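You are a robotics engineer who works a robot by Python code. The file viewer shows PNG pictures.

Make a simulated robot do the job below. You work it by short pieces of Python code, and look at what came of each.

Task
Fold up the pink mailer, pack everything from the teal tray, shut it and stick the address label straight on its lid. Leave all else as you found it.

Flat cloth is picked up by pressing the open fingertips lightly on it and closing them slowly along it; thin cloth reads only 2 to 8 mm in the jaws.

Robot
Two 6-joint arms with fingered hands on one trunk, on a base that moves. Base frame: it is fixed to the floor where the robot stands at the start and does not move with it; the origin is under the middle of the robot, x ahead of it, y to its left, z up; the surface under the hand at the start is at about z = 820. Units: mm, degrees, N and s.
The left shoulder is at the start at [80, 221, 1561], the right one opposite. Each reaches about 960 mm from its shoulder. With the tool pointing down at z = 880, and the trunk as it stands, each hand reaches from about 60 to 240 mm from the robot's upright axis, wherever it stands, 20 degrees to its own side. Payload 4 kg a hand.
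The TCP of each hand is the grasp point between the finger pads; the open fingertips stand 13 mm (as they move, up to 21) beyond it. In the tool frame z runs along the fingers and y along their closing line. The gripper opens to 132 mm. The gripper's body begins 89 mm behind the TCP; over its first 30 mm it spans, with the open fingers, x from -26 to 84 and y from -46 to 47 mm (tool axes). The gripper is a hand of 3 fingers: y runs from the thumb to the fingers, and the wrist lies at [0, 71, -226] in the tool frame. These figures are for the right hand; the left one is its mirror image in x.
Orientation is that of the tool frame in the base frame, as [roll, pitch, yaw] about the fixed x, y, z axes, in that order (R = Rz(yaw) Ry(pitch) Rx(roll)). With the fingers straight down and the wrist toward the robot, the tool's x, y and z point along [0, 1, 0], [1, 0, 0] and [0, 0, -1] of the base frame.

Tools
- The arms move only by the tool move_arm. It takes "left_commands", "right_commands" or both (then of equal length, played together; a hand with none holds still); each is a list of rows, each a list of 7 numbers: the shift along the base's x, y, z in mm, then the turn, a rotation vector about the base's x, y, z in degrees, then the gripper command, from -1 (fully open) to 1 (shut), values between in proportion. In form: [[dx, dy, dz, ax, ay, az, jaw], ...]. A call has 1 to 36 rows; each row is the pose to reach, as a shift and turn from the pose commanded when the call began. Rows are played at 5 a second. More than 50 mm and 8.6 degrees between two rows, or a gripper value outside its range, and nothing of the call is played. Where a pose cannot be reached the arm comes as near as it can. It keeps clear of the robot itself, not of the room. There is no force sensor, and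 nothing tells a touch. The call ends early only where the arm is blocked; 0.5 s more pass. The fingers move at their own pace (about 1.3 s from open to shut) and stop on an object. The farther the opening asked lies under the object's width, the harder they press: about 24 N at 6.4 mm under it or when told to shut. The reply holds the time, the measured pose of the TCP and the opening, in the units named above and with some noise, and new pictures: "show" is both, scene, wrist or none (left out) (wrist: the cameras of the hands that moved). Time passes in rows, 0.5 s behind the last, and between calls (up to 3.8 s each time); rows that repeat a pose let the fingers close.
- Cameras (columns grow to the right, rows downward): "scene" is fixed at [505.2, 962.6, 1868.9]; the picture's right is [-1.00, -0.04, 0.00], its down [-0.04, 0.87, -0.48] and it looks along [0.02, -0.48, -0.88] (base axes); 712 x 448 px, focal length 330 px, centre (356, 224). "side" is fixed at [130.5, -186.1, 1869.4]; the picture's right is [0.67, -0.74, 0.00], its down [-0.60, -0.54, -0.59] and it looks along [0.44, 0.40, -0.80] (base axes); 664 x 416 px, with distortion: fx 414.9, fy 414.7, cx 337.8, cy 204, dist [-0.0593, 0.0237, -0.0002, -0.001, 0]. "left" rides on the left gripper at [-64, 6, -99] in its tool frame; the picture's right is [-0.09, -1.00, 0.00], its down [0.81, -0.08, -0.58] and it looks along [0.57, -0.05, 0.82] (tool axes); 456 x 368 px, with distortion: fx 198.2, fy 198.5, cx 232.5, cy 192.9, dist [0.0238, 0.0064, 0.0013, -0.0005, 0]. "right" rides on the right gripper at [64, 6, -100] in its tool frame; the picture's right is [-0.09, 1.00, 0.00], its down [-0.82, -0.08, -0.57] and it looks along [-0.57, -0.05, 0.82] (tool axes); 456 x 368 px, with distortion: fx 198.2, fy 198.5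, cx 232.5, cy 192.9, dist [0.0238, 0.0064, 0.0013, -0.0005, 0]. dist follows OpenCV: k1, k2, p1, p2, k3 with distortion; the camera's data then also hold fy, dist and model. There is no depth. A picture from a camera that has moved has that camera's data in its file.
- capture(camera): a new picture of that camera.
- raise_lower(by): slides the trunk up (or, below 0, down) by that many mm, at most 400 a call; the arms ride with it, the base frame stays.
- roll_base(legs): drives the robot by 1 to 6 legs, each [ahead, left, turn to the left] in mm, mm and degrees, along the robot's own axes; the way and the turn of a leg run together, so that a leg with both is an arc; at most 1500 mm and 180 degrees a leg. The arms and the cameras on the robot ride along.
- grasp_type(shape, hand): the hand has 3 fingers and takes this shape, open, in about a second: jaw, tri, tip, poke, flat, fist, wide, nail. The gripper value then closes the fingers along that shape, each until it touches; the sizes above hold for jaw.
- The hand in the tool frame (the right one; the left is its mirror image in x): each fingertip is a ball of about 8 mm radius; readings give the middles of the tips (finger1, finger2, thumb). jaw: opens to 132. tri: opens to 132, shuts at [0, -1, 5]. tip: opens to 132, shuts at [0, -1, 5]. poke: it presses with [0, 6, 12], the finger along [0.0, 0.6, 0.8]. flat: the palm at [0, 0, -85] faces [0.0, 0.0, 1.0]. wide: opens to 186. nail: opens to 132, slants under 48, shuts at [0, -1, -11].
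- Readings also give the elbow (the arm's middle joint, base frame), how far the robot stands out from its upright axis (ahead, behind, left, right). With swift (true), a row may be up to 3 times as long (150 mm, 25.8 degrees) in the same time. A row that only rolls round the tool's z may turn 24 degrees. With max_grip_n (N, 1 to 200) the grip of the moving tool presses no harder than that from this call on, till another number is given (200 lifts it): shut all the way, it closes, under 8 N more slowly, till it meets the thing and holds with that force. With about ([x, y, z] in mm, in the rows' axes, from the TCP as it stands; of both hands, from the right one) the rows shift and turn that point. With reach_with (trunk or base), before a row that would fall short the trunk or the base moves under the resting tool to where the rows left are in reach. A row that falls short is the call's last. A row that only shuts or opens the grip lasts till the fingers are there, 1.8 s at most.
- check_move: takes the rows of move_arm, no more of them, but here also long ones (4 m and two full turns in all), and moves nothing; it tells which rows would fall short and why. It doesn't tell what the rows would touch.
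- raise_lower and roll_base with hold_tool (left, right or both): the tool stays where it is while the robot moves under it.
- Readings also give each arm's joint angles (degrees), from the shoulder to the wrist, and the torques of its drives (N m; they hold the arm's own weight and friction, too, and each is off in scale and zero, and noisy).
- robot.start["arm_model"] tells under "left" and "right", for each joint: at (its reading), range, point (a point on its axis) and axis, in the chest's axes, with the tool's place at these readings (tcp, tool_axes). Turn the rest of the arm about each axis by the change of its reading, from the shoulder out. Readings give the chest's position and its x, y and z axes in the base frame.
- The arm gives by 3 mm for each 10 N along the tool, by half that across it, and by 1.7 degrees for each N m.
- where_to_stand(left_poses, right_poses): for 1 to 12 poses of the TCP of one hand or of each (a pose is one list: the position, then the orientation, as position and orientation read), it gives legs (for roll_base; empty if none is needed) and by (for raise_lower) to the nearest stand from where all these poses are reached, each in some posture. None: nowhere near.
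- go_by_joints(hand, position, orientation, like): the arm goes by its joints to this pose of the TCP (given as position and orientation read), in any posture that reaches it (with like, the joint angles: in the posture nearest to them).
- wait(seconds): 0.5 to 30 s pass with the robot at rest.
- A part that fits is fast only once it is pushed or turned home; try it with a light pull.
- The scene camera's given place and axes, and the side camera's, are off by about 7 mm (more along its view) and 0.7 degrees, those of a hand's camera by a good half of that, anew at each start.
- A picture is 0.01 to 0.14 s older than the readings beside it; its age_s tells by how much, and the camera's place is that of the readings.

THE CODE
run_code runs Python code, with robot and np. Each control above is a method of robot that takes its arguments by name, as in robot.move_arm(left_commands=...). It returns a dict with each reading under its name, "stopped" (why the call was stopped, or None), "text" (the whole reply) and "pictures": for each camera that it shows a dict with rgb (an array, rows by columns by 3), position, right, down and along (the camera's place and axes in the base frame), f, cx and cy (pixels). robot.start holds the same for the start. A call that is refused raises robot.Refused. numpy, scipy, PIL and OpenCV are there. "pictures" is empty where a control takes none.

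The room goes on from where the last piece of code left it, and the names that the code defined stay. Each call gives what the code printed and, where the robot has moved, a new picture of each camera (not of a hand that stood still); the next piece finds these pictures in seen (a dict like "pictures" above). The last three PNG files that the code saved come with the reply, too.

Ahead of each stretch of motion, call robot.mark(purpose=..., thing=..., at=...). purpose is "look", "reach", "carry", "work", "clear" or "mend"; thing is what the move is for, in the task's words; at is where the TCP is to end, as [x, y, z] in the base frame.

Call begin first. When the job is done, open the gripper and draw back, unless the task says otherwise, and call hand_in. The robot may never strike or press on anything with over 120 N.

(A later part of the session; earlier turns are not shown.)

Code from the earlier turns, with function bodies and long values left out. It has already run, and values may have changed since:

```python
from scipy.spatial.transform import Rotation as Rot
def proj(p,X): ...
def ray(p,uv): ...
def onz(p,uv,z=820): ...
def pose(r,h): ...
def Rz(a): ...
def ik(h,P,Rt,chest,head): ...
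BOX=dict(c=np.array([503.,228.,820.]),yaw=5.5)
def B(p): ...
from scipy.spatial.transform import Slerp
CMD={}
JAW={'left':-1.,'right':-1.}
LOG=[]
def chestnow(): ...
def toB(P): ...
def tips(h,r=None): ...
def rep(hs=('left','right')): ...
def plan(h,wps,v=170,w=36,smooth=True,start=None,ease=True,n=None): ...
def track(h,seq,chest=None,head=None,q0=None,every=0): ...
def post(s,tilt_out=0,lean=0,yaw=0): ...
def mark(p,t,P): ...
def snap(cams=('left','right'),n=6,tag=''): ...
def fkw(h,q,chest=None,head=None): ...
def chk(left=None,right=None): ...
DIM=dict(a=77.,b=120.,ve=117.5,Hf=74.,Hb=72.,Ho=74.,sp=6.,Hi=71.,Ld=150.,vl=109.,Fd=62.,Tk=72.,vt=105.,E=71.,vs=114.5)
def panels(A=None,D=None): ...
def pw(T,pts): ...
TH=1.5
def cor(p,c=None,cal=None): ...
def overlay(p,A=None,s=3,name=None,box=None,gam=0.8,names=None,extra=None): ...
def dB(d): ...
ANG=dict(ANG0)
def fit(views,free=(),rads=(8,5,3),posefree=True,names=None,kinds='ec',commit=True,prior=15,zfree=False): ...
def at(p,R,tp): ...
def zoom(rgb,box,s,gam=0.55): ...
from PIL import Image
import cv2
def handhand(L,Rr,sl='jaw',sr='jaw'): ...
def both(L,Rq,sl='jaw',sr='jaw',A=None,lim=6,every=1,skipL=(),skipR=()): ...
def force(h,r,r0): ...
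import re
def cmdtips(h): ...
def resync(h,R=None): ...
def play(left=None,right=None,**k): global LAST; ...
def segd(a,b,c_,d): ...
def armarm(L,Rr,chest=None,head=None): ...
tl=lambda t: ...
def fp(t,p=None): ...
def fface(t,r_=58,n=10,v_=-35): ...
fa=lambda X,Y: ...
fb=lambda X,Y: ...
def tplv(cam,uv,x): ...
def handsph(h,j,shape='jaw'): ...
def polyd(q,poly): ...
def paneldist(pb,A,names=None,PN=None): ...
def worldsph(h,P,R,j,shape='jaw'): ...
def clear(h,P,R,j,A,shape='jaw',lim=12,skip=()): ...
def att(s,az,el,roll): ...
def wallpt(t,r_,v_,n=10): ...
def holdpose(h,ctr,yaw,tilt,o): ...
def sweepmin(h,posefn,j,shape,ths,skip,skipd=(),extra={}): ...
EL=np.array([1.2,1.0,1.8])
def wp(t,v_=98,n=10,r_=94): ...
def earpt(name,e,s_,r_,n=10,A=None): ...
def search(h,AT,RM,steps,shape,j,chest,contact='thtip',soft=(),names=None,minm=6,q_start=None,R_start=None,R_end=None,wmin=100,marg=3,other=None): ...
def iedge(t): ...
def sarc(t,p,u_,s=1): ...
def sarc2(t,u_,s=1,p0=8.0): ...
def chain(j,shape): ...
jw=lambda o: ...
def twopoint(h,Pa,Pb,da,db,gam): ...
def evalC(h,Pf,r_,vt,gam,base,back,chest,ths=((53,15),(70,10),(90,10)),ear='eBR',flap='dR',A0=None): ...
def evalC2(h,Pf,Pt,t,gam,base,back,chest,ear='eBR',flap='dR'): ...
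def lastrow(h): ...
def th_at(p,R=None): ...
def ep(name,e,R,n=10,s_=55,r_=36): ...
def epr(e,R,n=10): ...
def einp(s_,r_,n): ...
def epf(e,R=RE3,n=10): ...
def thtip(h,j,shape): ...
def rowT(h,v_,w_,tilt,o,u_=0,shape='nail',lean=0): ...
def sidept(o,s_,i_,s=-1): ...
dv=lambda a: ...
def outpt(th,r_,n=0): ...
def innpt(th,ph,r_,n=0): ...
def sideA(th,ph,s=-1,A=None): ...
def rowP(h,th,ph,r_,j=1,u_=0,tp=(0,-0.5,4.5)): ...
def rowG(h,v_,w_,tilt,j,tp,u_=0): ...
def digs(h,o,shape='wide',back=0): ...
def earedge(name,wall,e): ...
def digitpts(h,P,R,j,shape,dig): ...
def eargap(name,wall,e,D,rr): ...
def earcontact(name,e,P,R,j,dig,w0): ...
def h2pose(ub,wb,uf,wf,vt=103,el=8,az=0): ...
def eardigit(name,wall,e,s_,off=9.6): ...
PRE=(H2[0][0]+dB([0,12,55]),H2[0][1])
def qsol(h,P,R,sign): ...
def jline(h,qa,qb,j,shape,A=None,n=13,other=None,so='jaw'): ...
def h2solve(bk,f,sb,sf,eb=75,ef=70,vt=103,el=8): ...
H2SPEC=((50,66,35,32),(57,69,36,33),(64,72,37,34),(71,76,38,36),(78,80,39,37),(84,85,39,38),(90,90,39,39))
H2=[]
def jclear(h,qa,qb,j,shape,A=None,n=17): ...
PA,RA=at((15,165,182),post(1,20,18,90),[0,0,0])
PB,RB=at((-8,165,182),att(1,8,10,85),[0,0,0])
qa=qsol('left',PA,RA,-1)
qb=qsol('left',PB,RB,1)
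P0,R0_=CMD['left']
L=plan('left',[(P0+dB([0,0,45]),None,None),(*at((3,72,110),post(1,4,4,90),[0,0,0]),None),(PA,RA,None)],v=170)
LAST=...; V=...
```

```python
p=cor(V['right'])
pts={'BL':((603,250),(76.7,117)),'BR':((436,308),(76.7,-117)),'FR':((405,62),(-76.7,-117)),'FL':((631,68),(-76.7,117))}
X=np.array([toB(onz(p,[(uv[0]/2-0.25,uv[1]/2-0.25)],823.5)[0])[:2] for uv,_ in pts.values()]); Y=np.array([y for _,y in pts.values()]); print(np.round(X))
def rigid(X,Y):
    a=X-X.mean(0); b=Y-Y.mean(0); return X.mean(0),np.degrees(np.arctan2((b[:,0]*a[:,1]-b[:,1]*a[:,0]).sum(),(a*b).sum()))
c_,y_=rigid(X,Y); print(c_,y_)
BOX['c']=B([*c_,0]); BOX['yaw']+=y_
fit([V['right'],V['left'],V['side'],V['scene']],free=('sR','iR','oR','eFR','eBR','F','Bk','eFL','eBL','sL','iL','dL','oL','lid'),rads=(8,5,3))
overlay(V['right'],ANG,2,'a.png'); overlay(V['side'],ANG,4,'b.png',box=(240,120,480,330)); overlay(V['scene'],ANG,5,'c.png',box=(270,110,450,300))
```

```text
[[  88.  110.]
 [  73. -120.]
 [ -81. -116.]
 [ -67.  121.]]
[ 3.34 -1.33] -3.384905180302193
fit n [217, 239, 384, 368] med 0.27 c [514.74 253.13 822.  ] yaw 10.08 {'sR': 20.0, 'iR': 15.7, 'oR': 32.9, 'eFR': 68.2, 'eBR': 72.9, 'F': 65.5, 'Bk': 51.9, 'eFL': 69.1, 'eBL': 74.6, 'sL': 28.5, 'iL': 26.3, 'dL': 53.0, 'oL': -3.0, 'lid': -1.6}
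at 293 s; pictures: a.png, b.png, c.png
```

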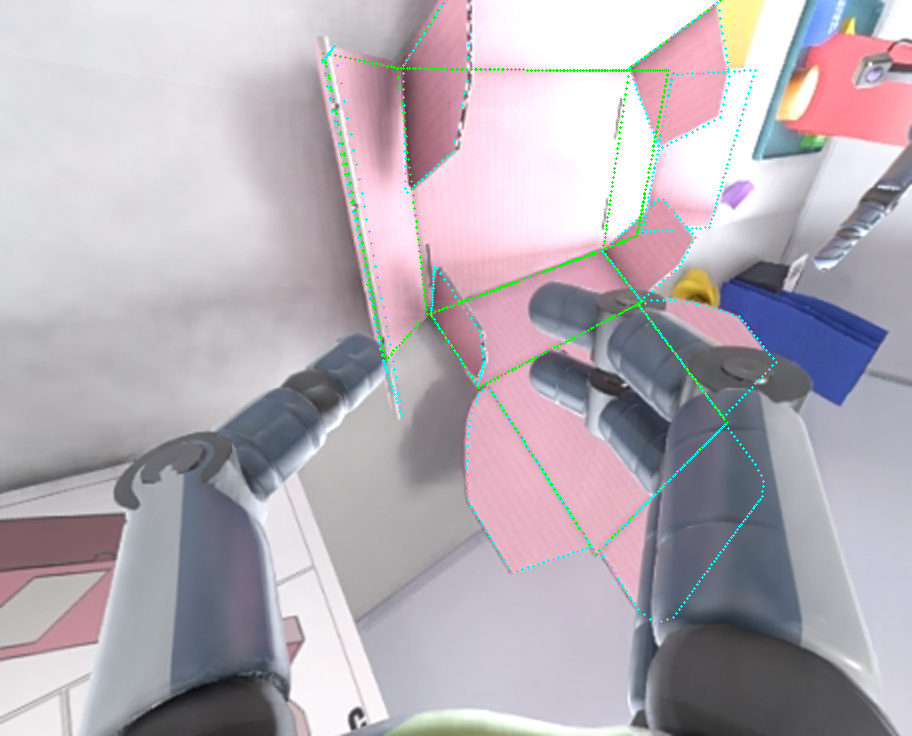

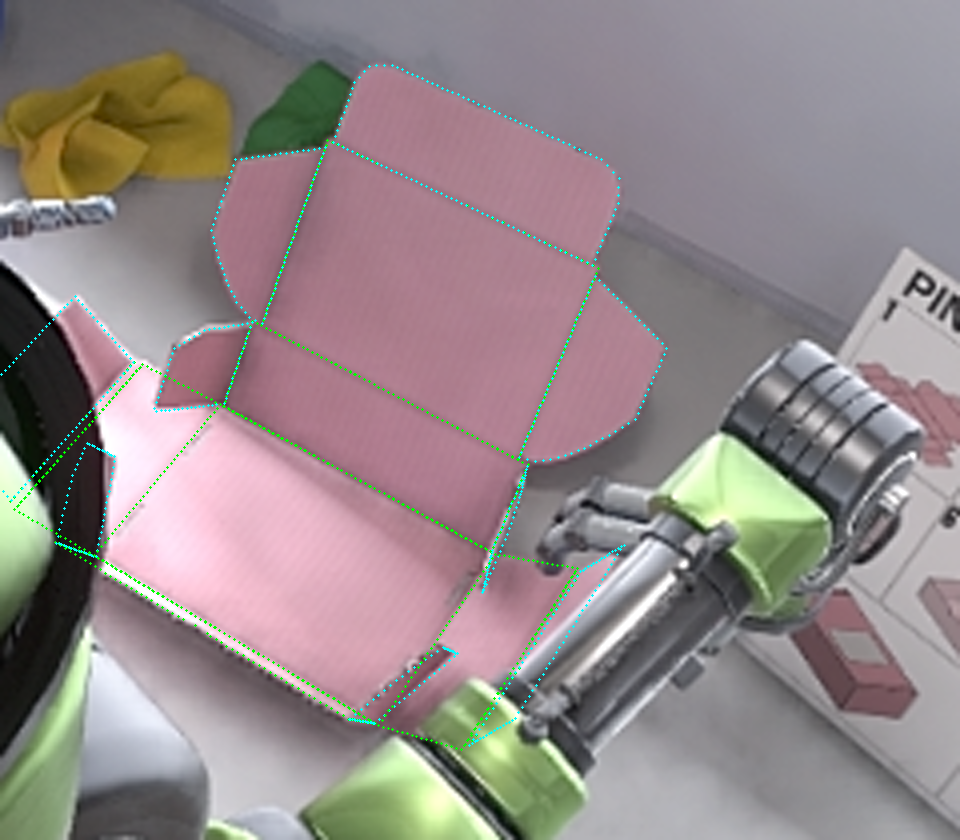

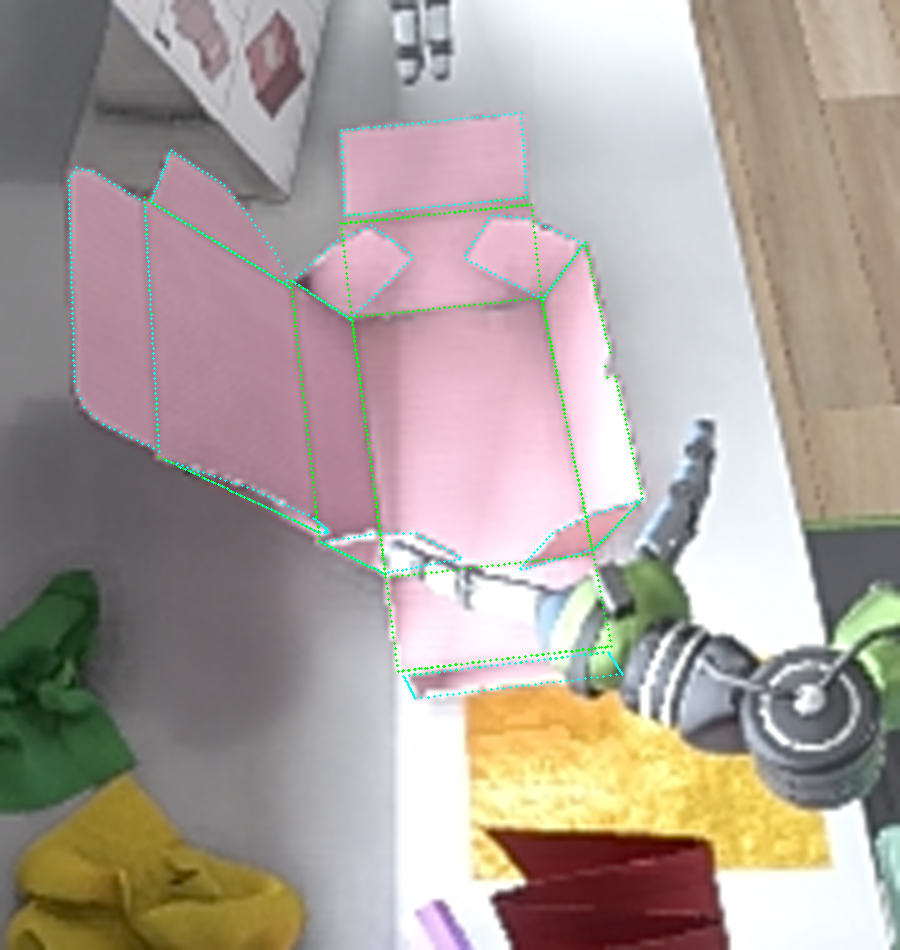

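```python
ANG.update(oL=0,lid=0,Bk=51.2)
P,R=pose(LAST,'left'); nm,pb,rr=worldsph('left',P,R,-1,'wide'); Wp=pb@Rz(BOX['yaw']).T+BOX['c']
def drawsph(p,Wp,rr,box,s,gam=0.8):
    q=cor(p); im=zoom(p['rgb'],box,s,gam).copy(); uv=(proj(q,Wp)+0.5-box[:2])*s-0.5; d=(Wp-q['position'])@q['along']
    for (u_,v_),r_,dd in zip(uv,rr,d):
        if dd>20: cv2.circle(im,(int(u_),int(v_)),int(r_/dd*q['f']*s),(255,255,0),1)
    return im
Image.fromarray(drawsph(V['scene'],Wp,rr,np.array((335,180,455,280)),8)).save('a.png')
Image.fromarray(drawsph(V['left'],Wp,rr,np.array((0,0,456,368)),2)).save('b.png')
print(chain(-1,'wide')[0])
```

```text
[[ 33.   -92.  ]
 [ 68.59 -62.86]
 [ 91.1  -34.76]
 [100.54 -13.24]]
at 293 s; pictures: a.png, b.png
```

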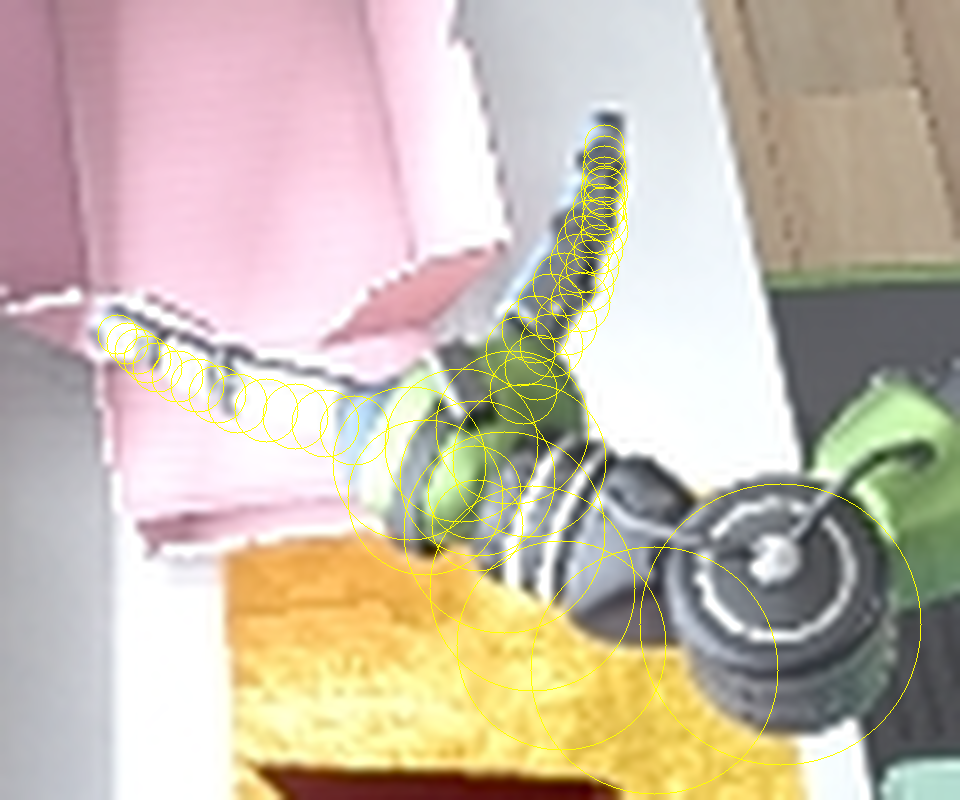

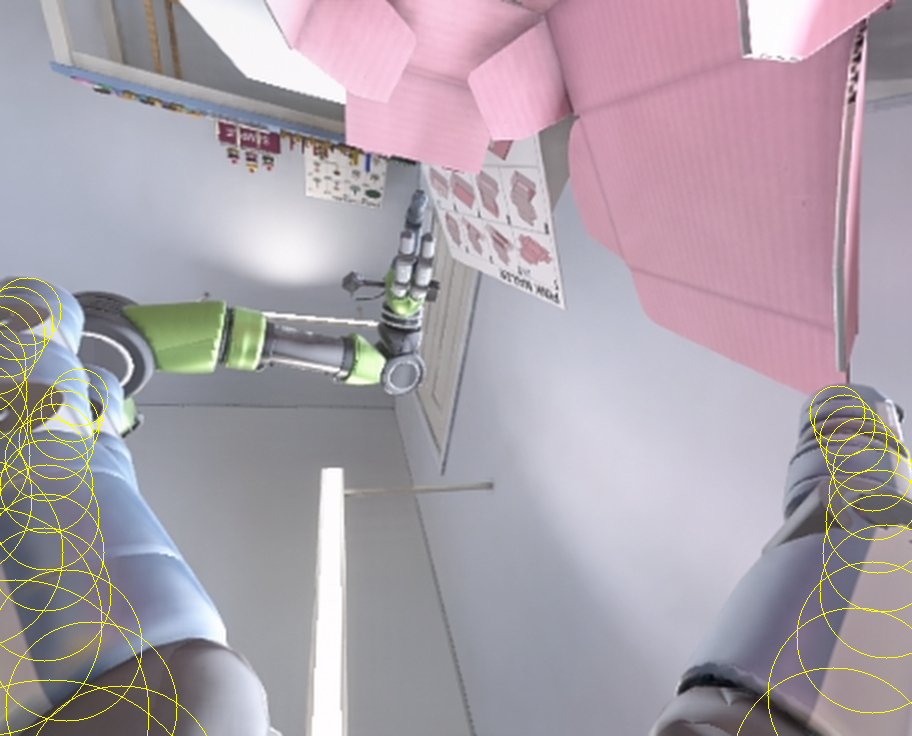

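```python
H2SPEC=((57,69,35,33),(60.5,70.5,35,33),(64,72,36,34),(67.5,74,36,35),(71,76,36,35),(74.5,78,37,36),(78,80,37,36),(81,82.5,37,37),(84,85,37,37),(87,87.5,37,37),(90,90,37,37))
H2=[h2solve(*sp_,eb=75,ef=69)[0] for sp_ in H2SPEC]
H2=[(P+dB(EL*[1,1,0])*0,R,j) for P,R,j in H2]
P,R,j=H2[0]
L=plan('left',[(P+dB([-8,22,52]),R,jw(180)),(P+dB([-2,3,14]),R,jw(178),70),(P+dB([0,0,6]),R,jw(177),40)],v=130)
both(L,None,'wide','jaw',lim=8)
L2=[(P+dB([0,0,2.5]),R,jw(175))]+H2[:5]
print([round(93*(1-r[2])) for r in H2]); q=track('left',L+L2+H2[5:],every=6)
if chk(left=L+L2):
    mark('reach','pink mailer: left ears',L[-1][0])
    play(left=L); HOVL=LAST; rep(('left',))
    V=snap(('right','left','side','scene'),3)
    overlay(V['left'],ANG,2,'a.png'); overlay(V['right'],ANG,4,'b.png',box=(256,0,456,184))
```

```text
hand-hand min (296, 'f2tip', 'f1tip') row 7 of 8
  left 3 cam/iL:4
  left 4 cam/iL:2
  left 5 cam/iL:-1
  left 6 cam/iL:-3 th1/eBL:3 th2/eBL:5 f11/eFL:6
  left 7 cam/iL:-4 th1/eBL:0 f11/eFL:3 th2/eBL:3 f12/eFL:5
[175, 161, 146, 131, 120, 106, 95, 82, 72, 61, 51]
left 0 [ 30. -11.  86. -94.  64. -15.] m 51
left 6 [ 18.   2.  55. -83.  62. -34.] m 42
left 12 [ 20.   3.  53. -83.  64. -36.] m 40
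left 18 [ 21.   3.  53. -86.  64. -32.] m 40
left 19 [ 21.   3.  53. -86.  64. -31.] m 40
left 20 rows, margin 38.6 max step 7.2 end [ 21.   3.  53. -86.  64. -31.]
check: ok
t 294.6 stopped None chest [47.8, 200.5, 1541.3]
left tcpB [ 8.8 94.1 92.4] err [2.3 0.8 0.5] [0.  0.3 0.2] open 176.1 wide
   tips tool [[-11.6, 95.6, -8.5], [12.2, 96.7, -9.1], [0.4, -98.3, -10.8]] 
   tips box [[-87.5, 102.7, 89.5], [-86.7, 100.0, 113.1], [106.8, 106.1, 86.8]]
   q [17.5, 2.0, 0.0, 55.2, -82.2, 62.2, -34.6] tau [-1.65, 8.22, -1.66, 5.31, 0.85, 0.44, -0.03]
at 295 s; pictures: scene, left, side, a.png, b.png
```

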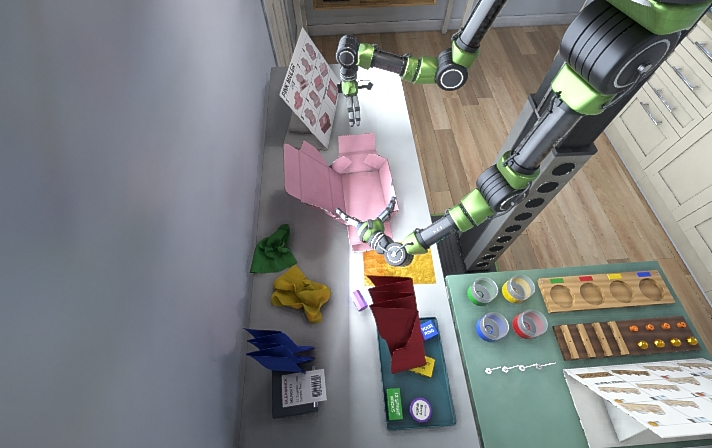

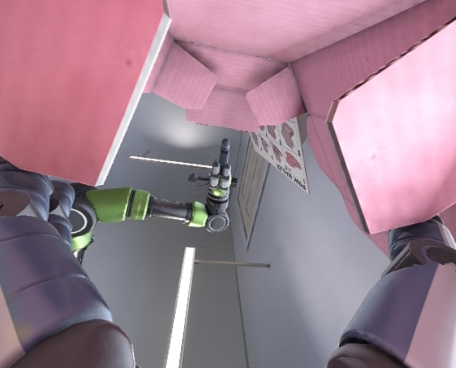

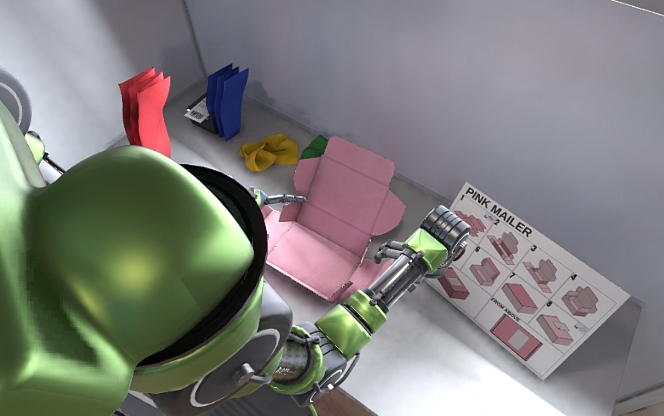

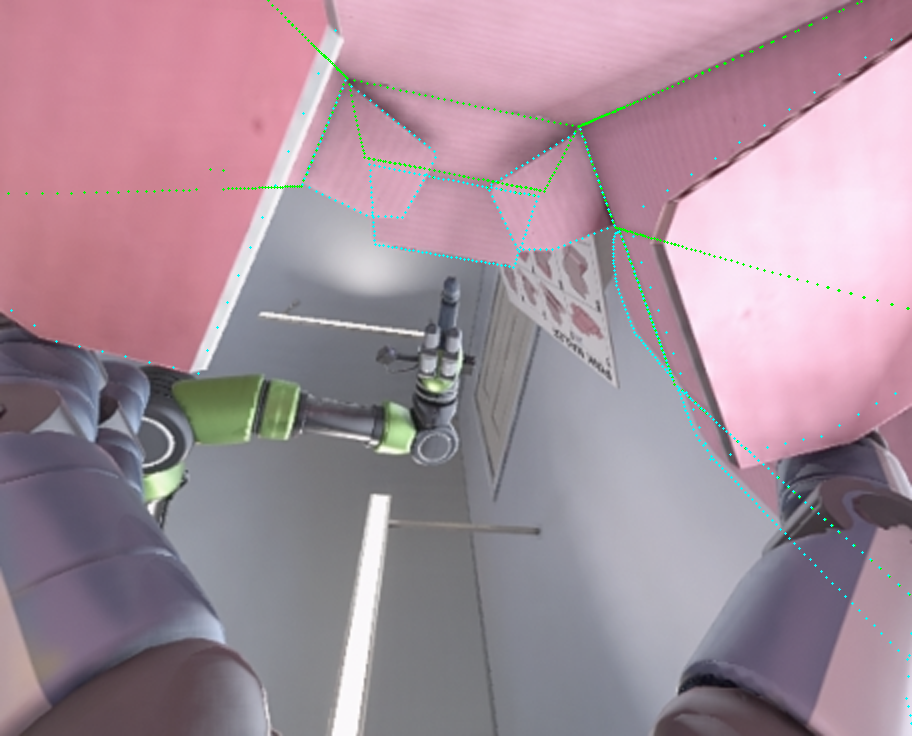

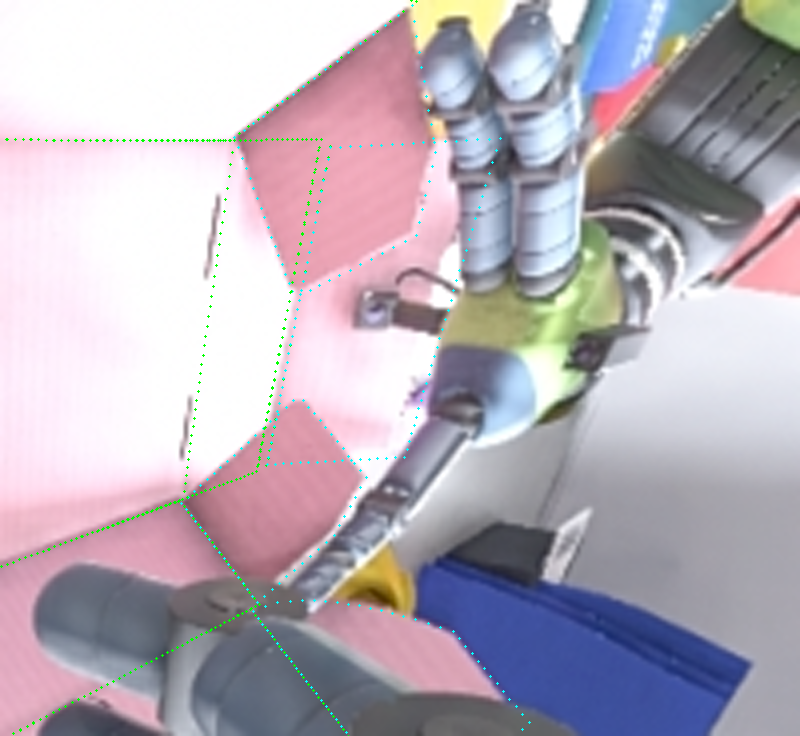

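```python
if chk(left=L2):
    mark('work','pink mailer: front and back walls',H2[-1][0])
    play(left=L2); rep(('left',)); print(force('left',LAST,HOVL))
    V=snap(('right','left','side','scene'),3)
    A={**ANG,'F':76,'Bk':71}
    overlay(V['left'],A,2,'a.png'); overlay(V['right'],A,2,'b.png')
```

```text
check: ok
t 296.8 stopped None chest [47.7, 200.5, 1541.3]
left tcpB [  2.5 107.7  88.3] err [-0.1 -0.2 -0.4] [ 0.3  0.2 -0. ] open 113.5 wide
   tips tool [[-11.8, 55.1, 8.6], [11.7, 56.0, 7.6], [0.0, -53.5, 8.1]] 
   tips box [[-53.4, 100.3, 79.9], [-52.4, 97.8, 103.3], [55.8, 100.3, 82.8]]
   q [20.1, 2.1, 0.0, 54.7, -84.1, 64.2, -34.3] tau [-1.23, 7.23, -1.36, 4.74, 0.52, 0.33, -0.18]
[-1.2  1.5 -1.3]
at 297 s; pictures: scene, left, side, a.png, b.png
```

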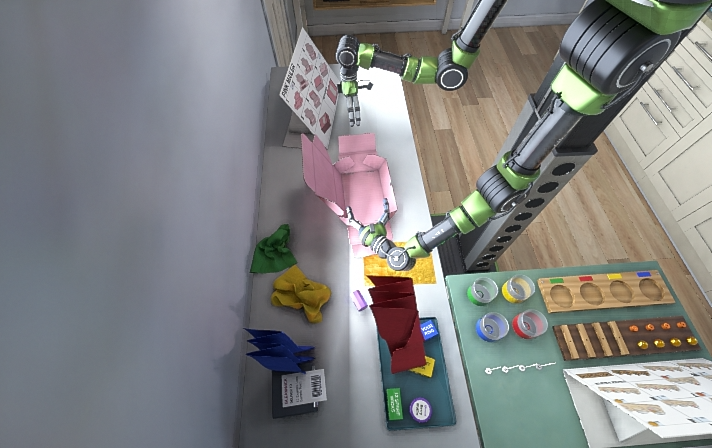

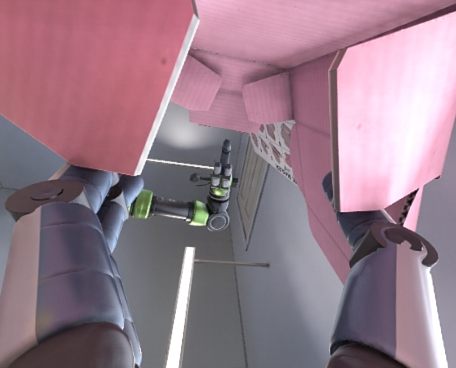

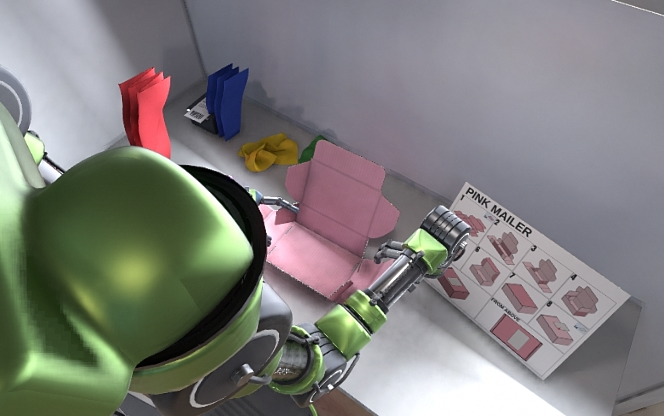

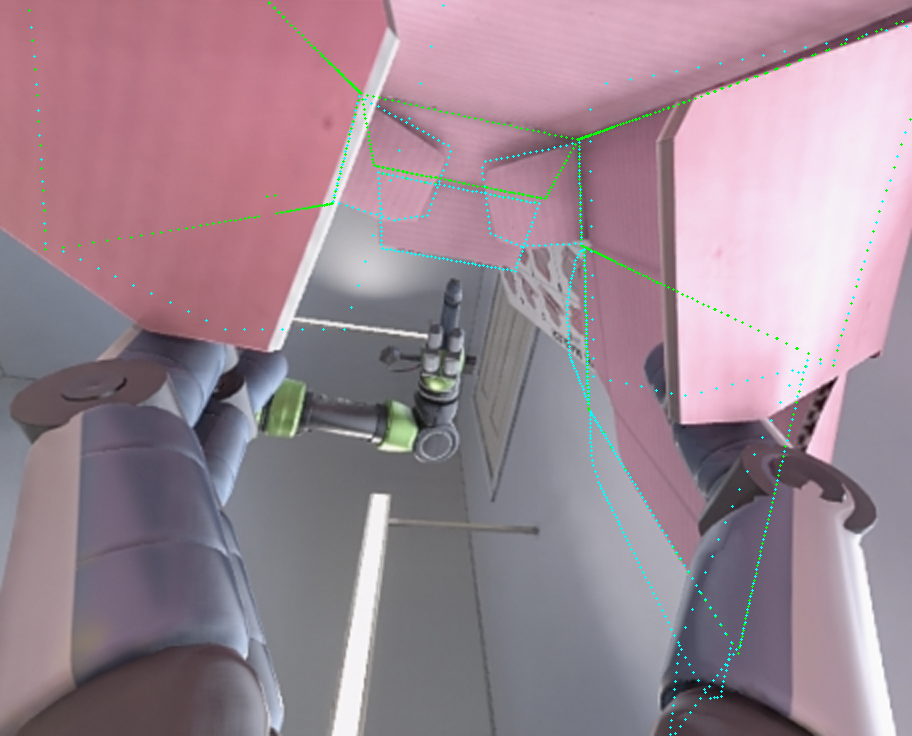

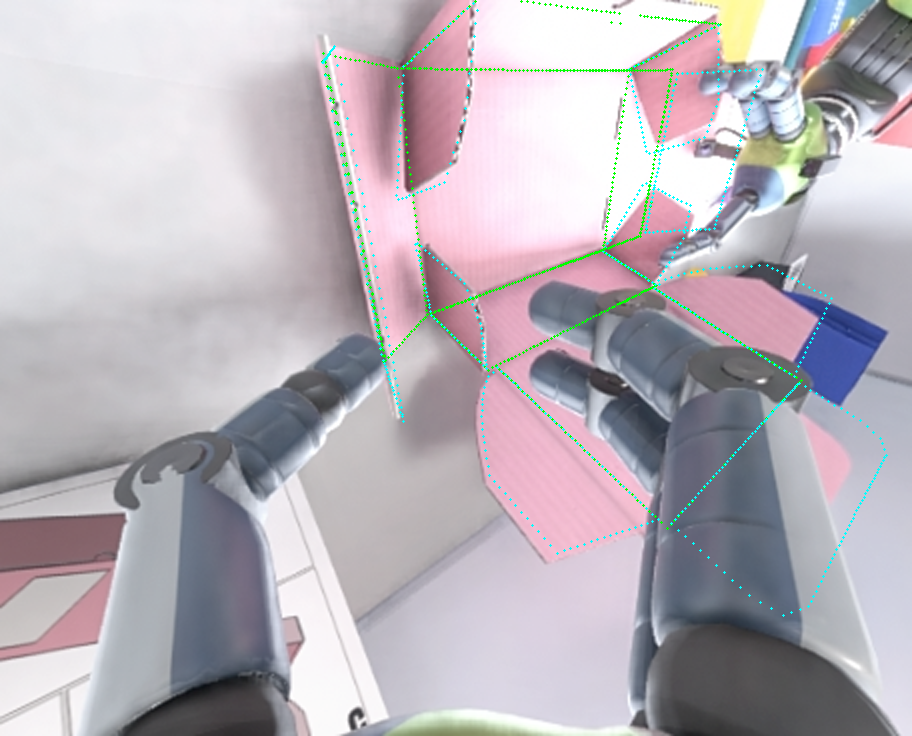

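```python
ANG.update(F=70,Bk=67,eFL=69,eBL=72)
fit([V['right'],V['left'],V['side'],V['scene']],free=('F','Bk','eFL','eBL','lid','eFR','eBR'),rads=(10,6,3))
overlay(V['left'],ANG,2,'a.png'); overlay(V['right'],ANG,5,'b.png',box=(276,0,456,150))
for n in ('eFL','eBL'): print(n,np.round(earedge(n,ANG['F' if n[1]=='F' else 'Bk'],ANG[n])[0][[5,4,3,2]]).tolist())
rep(('left',)); print(np.round([toB(t) for t in cmdtips('left')],1))
```

```text
fit n [227, 206, 368, 295] med 0.29 c [513.43 253.3  822.  ] yaw 10.14 {'F': 69.3, 'Bk': 66.2, 'eFL': 63.9, 'eBL': 62.9, 'lid': -1.1, 'eFR': 67.8, 'eBR': 72.6}
eFL [[-102.0, 118.0, 68.0], [-61.0, 139.0, 79.0], [-35.0, 150.0, 75.0], [-18.0, 150.0, 29.0]]
eBL [[106.0, 118.0, 66.0], [66.0, 140.0, 79.0], [40.0, 151.0, 77.0], [20.0, 151.0, 32.0]]
t 296.8 stopped None chest [47.7, 200.5, 1541.3]
left tcpB [  3.8 107.3  88.3] err [-0.1 -0.2 -0.4] [ 0.3  0.2 -0. ] open 113.5 wide
   tips tool [[-11.8, 55.1, 8.6], [11.7, 56.0, 7.6], [0.0, -53.5, 8.1]] 
   tips box [[-52.1, 99.9, 79.9], [-51.0, 97.5, 103.3], [57.1, 99.9, 82.8]]
   q [20.1, 2.1, 0.0, 54.7, -84.1, 64.2, -34.3] tau [-1.23, 7.23, -1.36, 4.74, 0.52, 0.33, -0.18]
[[-61.2 103.1  81. ]
 [-60.   98.8 105. ]
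 [ 68.6 102.2  83. ]]
at 297 s; pictures: scene, side, a.png, b.png
```

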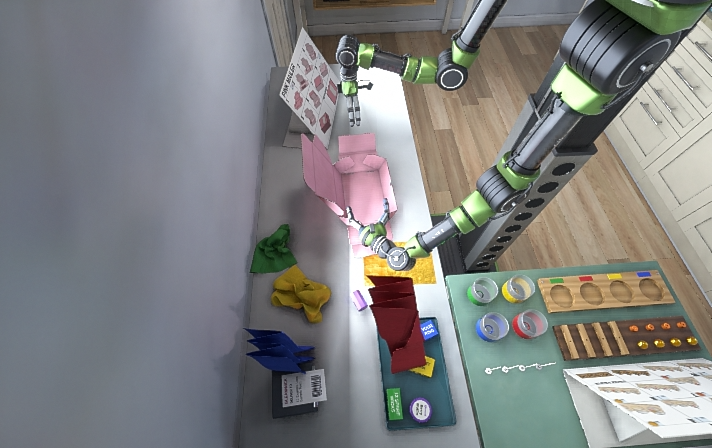

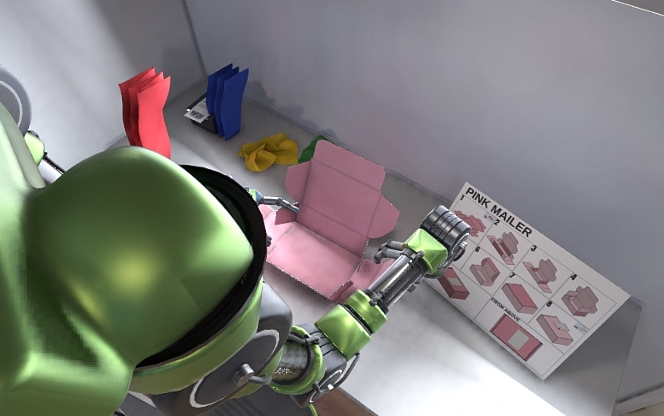

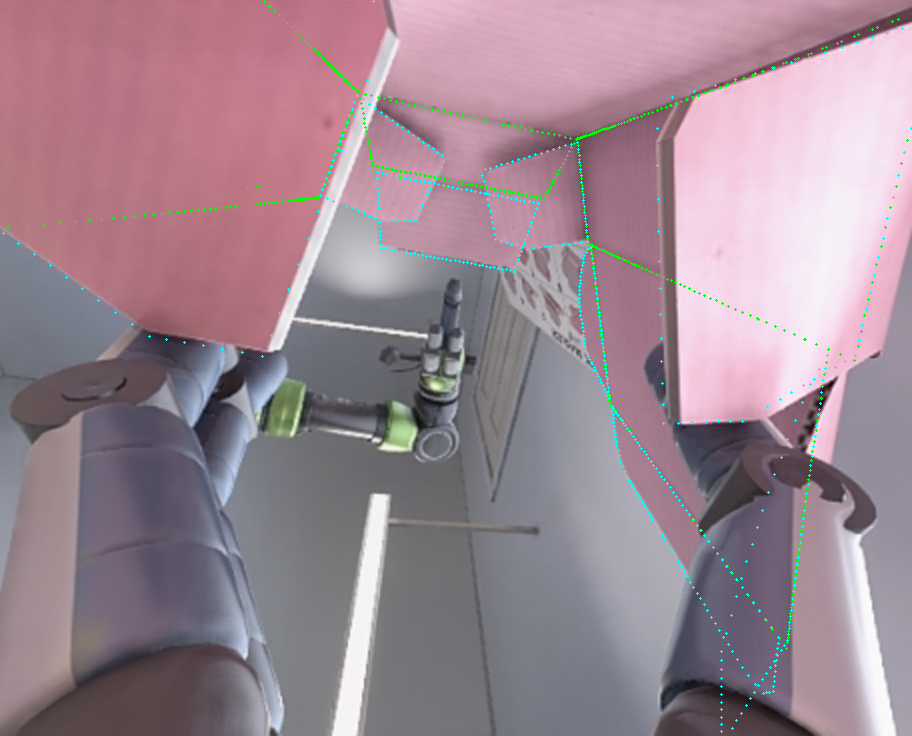

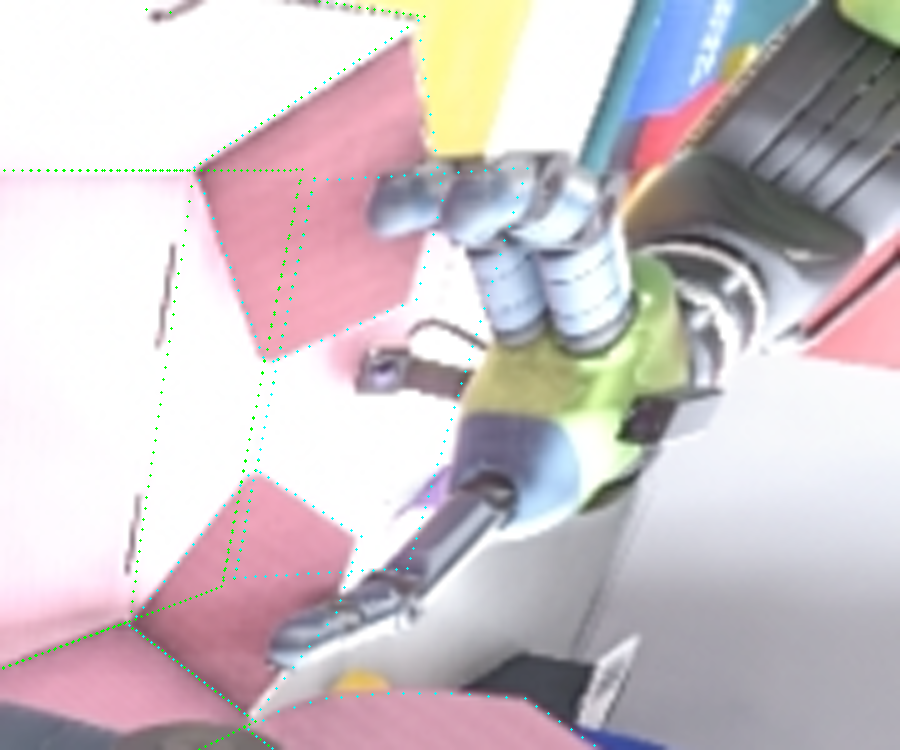

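```python
def toolpt(p,uv,x,h='left',r=None):
    P,R=pose(r or LAST,h); q=cor(p); d=ray(q,[(uv[0]/2-0.25,uv[1]/2-0.25)])[0]@R; o=(q['position']-P)@R; return np.round(o+d*(x-o[0])/d[0],1)
for x in (-22,-24): print('finger PIP',toolpt(V['left'],(92,385),x))
for x in (-11,-13): print('thumb PIP',toolpt(V['left'],(793,478),x))
print('upper finger DIP',toolpt(V['left'],(230,380),3))
P,R=CMD['left']
def nomtips(h,j):
    t=robot.check_move(**{h+'_commands':[[0,0,0,0,0,0,float(j)]]})['text']
    T=np.array(eval(re.search(h+r' fingertips at the last pose.*?: (\[\[.*?\]\])',t).group(1))); P,R=CMD[h]; return np.round((T-P)@R,1),t
for o in (186,160,135,120,100,80,60,40): print(o,nomtips('left',jw(o))[0].tolist())
print(nomtips('left',0)[1])
Image.fromarray(zoom(V['scene']['rgb'],(335,185,435,275),9,1.0)).save('a.png')
Image.fromarray(zoom(V['side']['rgb'],(245,170,325,240),11,0.8)).save('b.png')
```

```text
finger PIP [-22.   57.1 -49.6]
finger PIP [-24.   54.5 -52.2]
thumb PIP [-11.  -58.4 -49.5]
thumb PIP [-13.  -55.8 -51.5]
upper finger DIP [  3.   61.  -12.6]
186 [[-12.2, 64.4, 5.5], [12.2, 65.1, 6.4], [0.3, -64.9, 5.9]]
160 [[-12.2, 64.4, 5.5], [12.2, 65.1, 6.4], [0.3, -64.9, 5.9]]
135 [[-12.2, 64.4, 5.5], [12.2, 65.1, 6.4], [0.3, -64.9, 5.9]]
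120 [[-12.2, 64.4, 5.5], [12.2, 65.1, 6.4], [0.3, -64.9, 5.9]]
100 [[-12.2, 64.4, 5.5], [12.2, 65.1, 6.4], [0.3, -64.9, 5.9]]
80 [[-12.2, 64.4, 5.5], [12.2, 65.1, 6.4], [0.3, -64.9, 5.9]]
60 [[-12.2, 64.4, 5.5], [12.2, 65.1, 6.4], [0.3, -64.9, 5.9]]
40 [[-12.2, 64.4, 5.5], [12.2, 65.1, 6.4], [0.3, -64.9, 5.9]]
every row is in reach
left fingertips at the last pose, as now bent (base frame): [[435.0, 344.0, 903.0], [437.0, 340.0, 927.0], [563.0, 366.0, 905.0]]
at 297 s; pictures: scene, side, a.png, b.png
```

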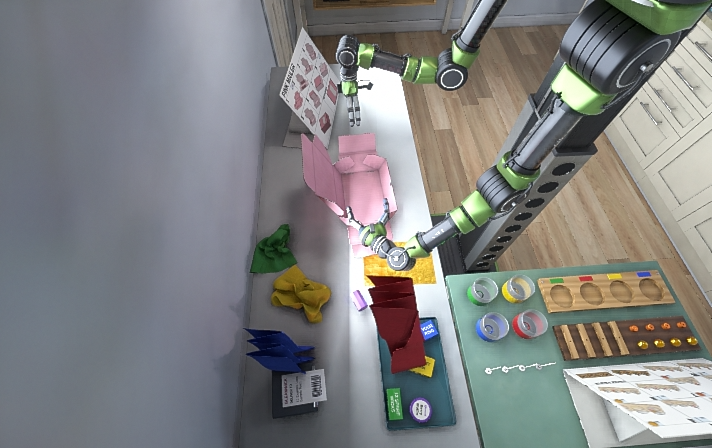

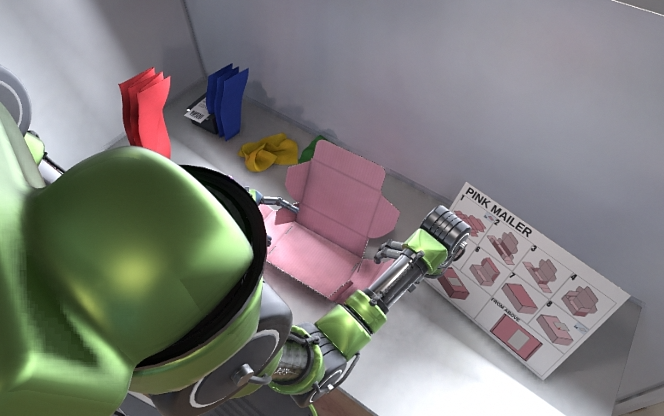

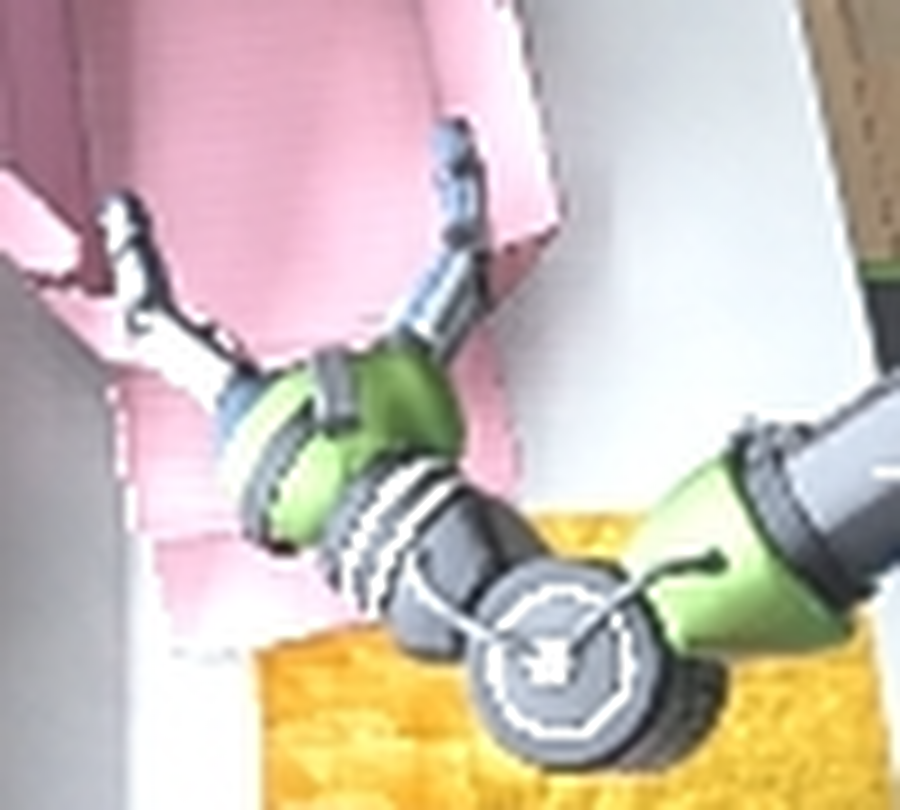

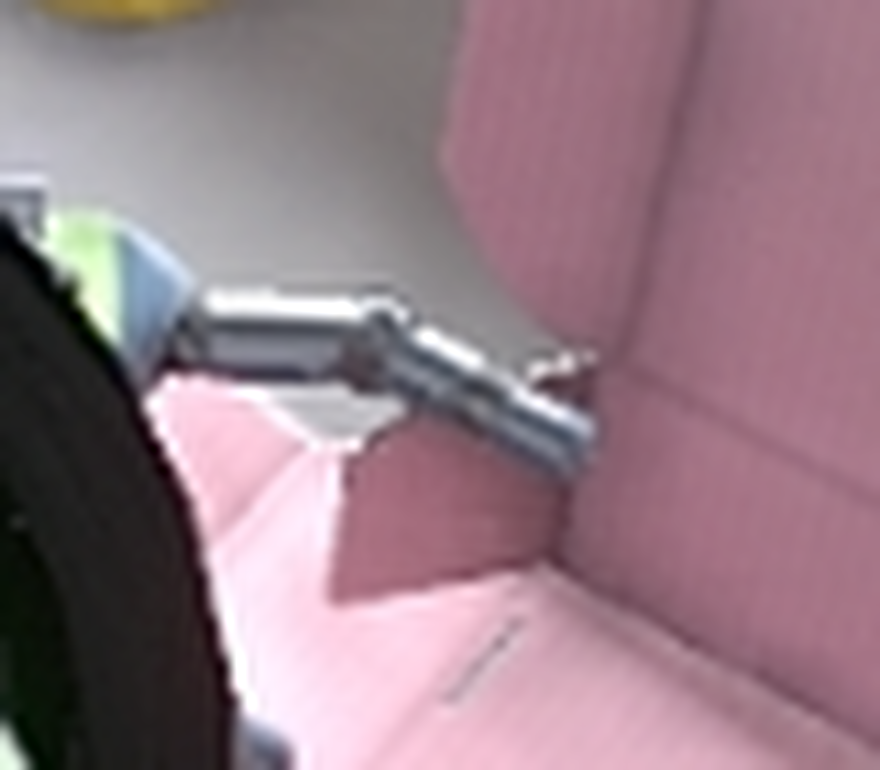

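```python
r=robot.capture(camera='left'); print(r.get('left_fingertips'),r.get('left_opening'))
a3f=lambda o:9+0.42*(o-113)
ztip=lambda o:np.interp(o,[0,52,90,113,150,177,188],[5,5.5,7,6,-0.5,-9.3,-12.5])
ycr=lambda o,d:8.5+o/2-d*np.sin(np.radians(a3f(o)))
from scipy.optimize import brentq
def h2p(bk,f,sb,sf,eb,ef,d=23,el=6,extra=0,dz=(0,0),rb=8.9,rf=7.2):
    o=120
    for it in range(3):
        k=lambda wall:np.sqrt(np.sin(np.radians(wall+5))**2+(np.cos(np.radians(wall+5))/np.cos(np.radians(a3f(o))))**2)
        cb=eardigit('eBL',bk,eb,sb,rb*k(bk))+[0,0,dz[0]]; cf=eardigit('eFL',f,ef,sf,rf*k(f))+[0,0,dz[1]]
        y=np.sqrt(((cb-cf)[[0,2]]**2).sum()-144)/2; o=brentq(lambda o:ycr(o,d)-y,0,260)
    z=ztip(o)-d*np.cos(np.radians(a3f(o))); th=np.array([0,-y,z]); fi=np.array([-12,y,z])
    roll=brentq(lambda ro:(att(1,0,el,ro)@(th-fi))[2]-(cb[2]-cf[2]),50,130)
    P,R=at((cb+cf)/2,att(1,0,el,roll),(th+fi)/2)
    return (P,R,max(-1,jw(o+extra))),o,roll,cb,cf
SP2=((53,66,37,36,75,69,0),(57,68,36,35,75,70,2),(61,70,35,34,76,71,5),(65,72,34,33,76,72,6),(69,74.5,33,33,77,73,6),(73,77,33,33,77,74,6),(77,80,33,33,78,75,6),(81,83,33,33,78,76,6),(84,85.5,34,34,79,77,6),(87,88,35,35,79,78,6),(90,90,36,36,80,79,6))
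H2=[]
for s_ in SP2:
    r,o,roll,cb,cf=h2p(*s_[:6],extra=s_[6]); H2.append(r); print(s_[:2],'o',round(o),'roll',round(roll,1),np.round(cb,1),np.round(cf,1),np.round(toB(r[0]),1))
print(np.round(toB(CMD['left'][0]),1))
```

```text
None None
(53, 66) o 181 roll 86.3 [ 94.4 127.9  85.2] [-76.3 131.2  84.2] [  9.4 100.3  87.6]
(57, 68) o 171 roll 86.4 [ 89.2 127.6  85.5] [-74.1 130.3  83.8] [  7.9 101.9  87.9]
(61, 70) o 161 roll 86.4 [ 83.9 126.8  85.7] [-71.9 129.4  83.5] [  6.4 103.5  88. ]
(65, 72) o 150 roll 86.3 [ 78.9 126.5  85.6] [-69.7 128.5  83.1] [  5.  105.5  88. ]
(69, 74.5) o 138 roll 86.1 [ 73.8 125.7  85.2] [-66.  128.   82.7] [  4.3 106.3  87.8]
(73, 77) o 123 roll 85.9 [ 68.  125.7  84.8] [-62.3 127.4  82.2] [  3.3 107.8  87.6]
(77, 80) o 108 roll 85.5 [ 62.  125.1  84. ] [-57.9 126.8  81.4] [  2.5 108.8  86.9]
(81, 83) o 93 roll 85.0 [ 56.3 125.1  82.8] [-53.6 126.3  80.3] [  1.9 109.1  85.8]
(84, 85.5) o 78 roll 84.5 [ 51.  124.7  81.6] [-49.  125.9  79.2] [  1.5 108.4  84.7]
(87, 88) o 63 roll 83.8 [ 45.8 124.9  80.1] [-44.5 125.5  77.9] [  1.3 108.1  83.2]
(90, 90) o 50 roll 82.7 [ 40.6 124.5  78.3] [-40.8 125.1  76.6] [  0.7 107.8  81.7]
[  3.9 107.5  88.7]
at 297 s; pictures: none, as the robot has not moved
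```

```python
H2=[h2p(*s_[:6],extra=s_[6],dz=(-1,-1))[0] for s_ in SP2]
P0,R0_=CMD['left']
L=[(P0+[0,0,3],R0_,jw(135)),((P0+H2[0][0])/2+[0,0,5],H2[0][1],jw(160)),(H2[0][0]+[0,0,5],H2[0][1],jw(184)),(H2[0][0]+[0,0,1.5],H2[0][1],jw(184))]
def dense(S,k=2):
    out=[]
    for a,b in zip(S,S[1:]):
        sl=Slerp([0,1],Rot.from_matrix([a[1],b[1]]))
        for t in np.arange(1,k+1)/k: out.append((a[0]+(b[0]-a[0])*t,sl(t).as_matrix(),a[2]+(b[2]-a[2])*t))
    return out
L2=[H2[0]]+dense(H2[:7],2)
if chk(left=L+L2):
    mark('mend','pink mailer: left ears',L[-1][0]); play(left=L); HOVL=LAST
    mark('work','pink mailer: front and back walls',L2[-1][0]); play(left=L2); rep(('left',)); print(force('left',LAST,HOVL))
    V=snap(('right','left','side','scene'),3); print(nomtips('left',JAW['left'])[0])
    ANG.update(F=79,Bk=77,eFL=73,eBL=76)
    overlay(V['left'],ANG,2,'a.png'); overlay(V['right'],ANG,2,'b.png')
```

```text
check: ok
t 301.8 stopped None chest [47.8, 200.5, 1541.3]
left tcpB [  4.  108.1  86.5] err [ 1.4 -0.7  0.6] [ 0.1  0.2 -0.1] open 90.4 wide
   tips tool [[-11.6, 47.2, 8.0], [11.6, 46.8, 7.9], [0.5, -42.3, 6.6]] 
   tips box [[-44.0, 101.0, 78.0], [-41.8, 98.7, 101.0], [46.1, 101.8, 82.9]]
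   q [20.6, 3.6, 0.0, 50.5, -81.9, 66.1, -36.4] tau [-1.16, 7.44, -1.45, 4.36, 0.54, 0.44, -0.05]
[-1.3  1.3 -0.7]
[[-12.4  62.7   4.6]
 [ 11.9  63.1   5.4]
 [ -0.5 -63.7   4.7]]
at 303 s; pictures: scene, left, side, a.png, b.png
```

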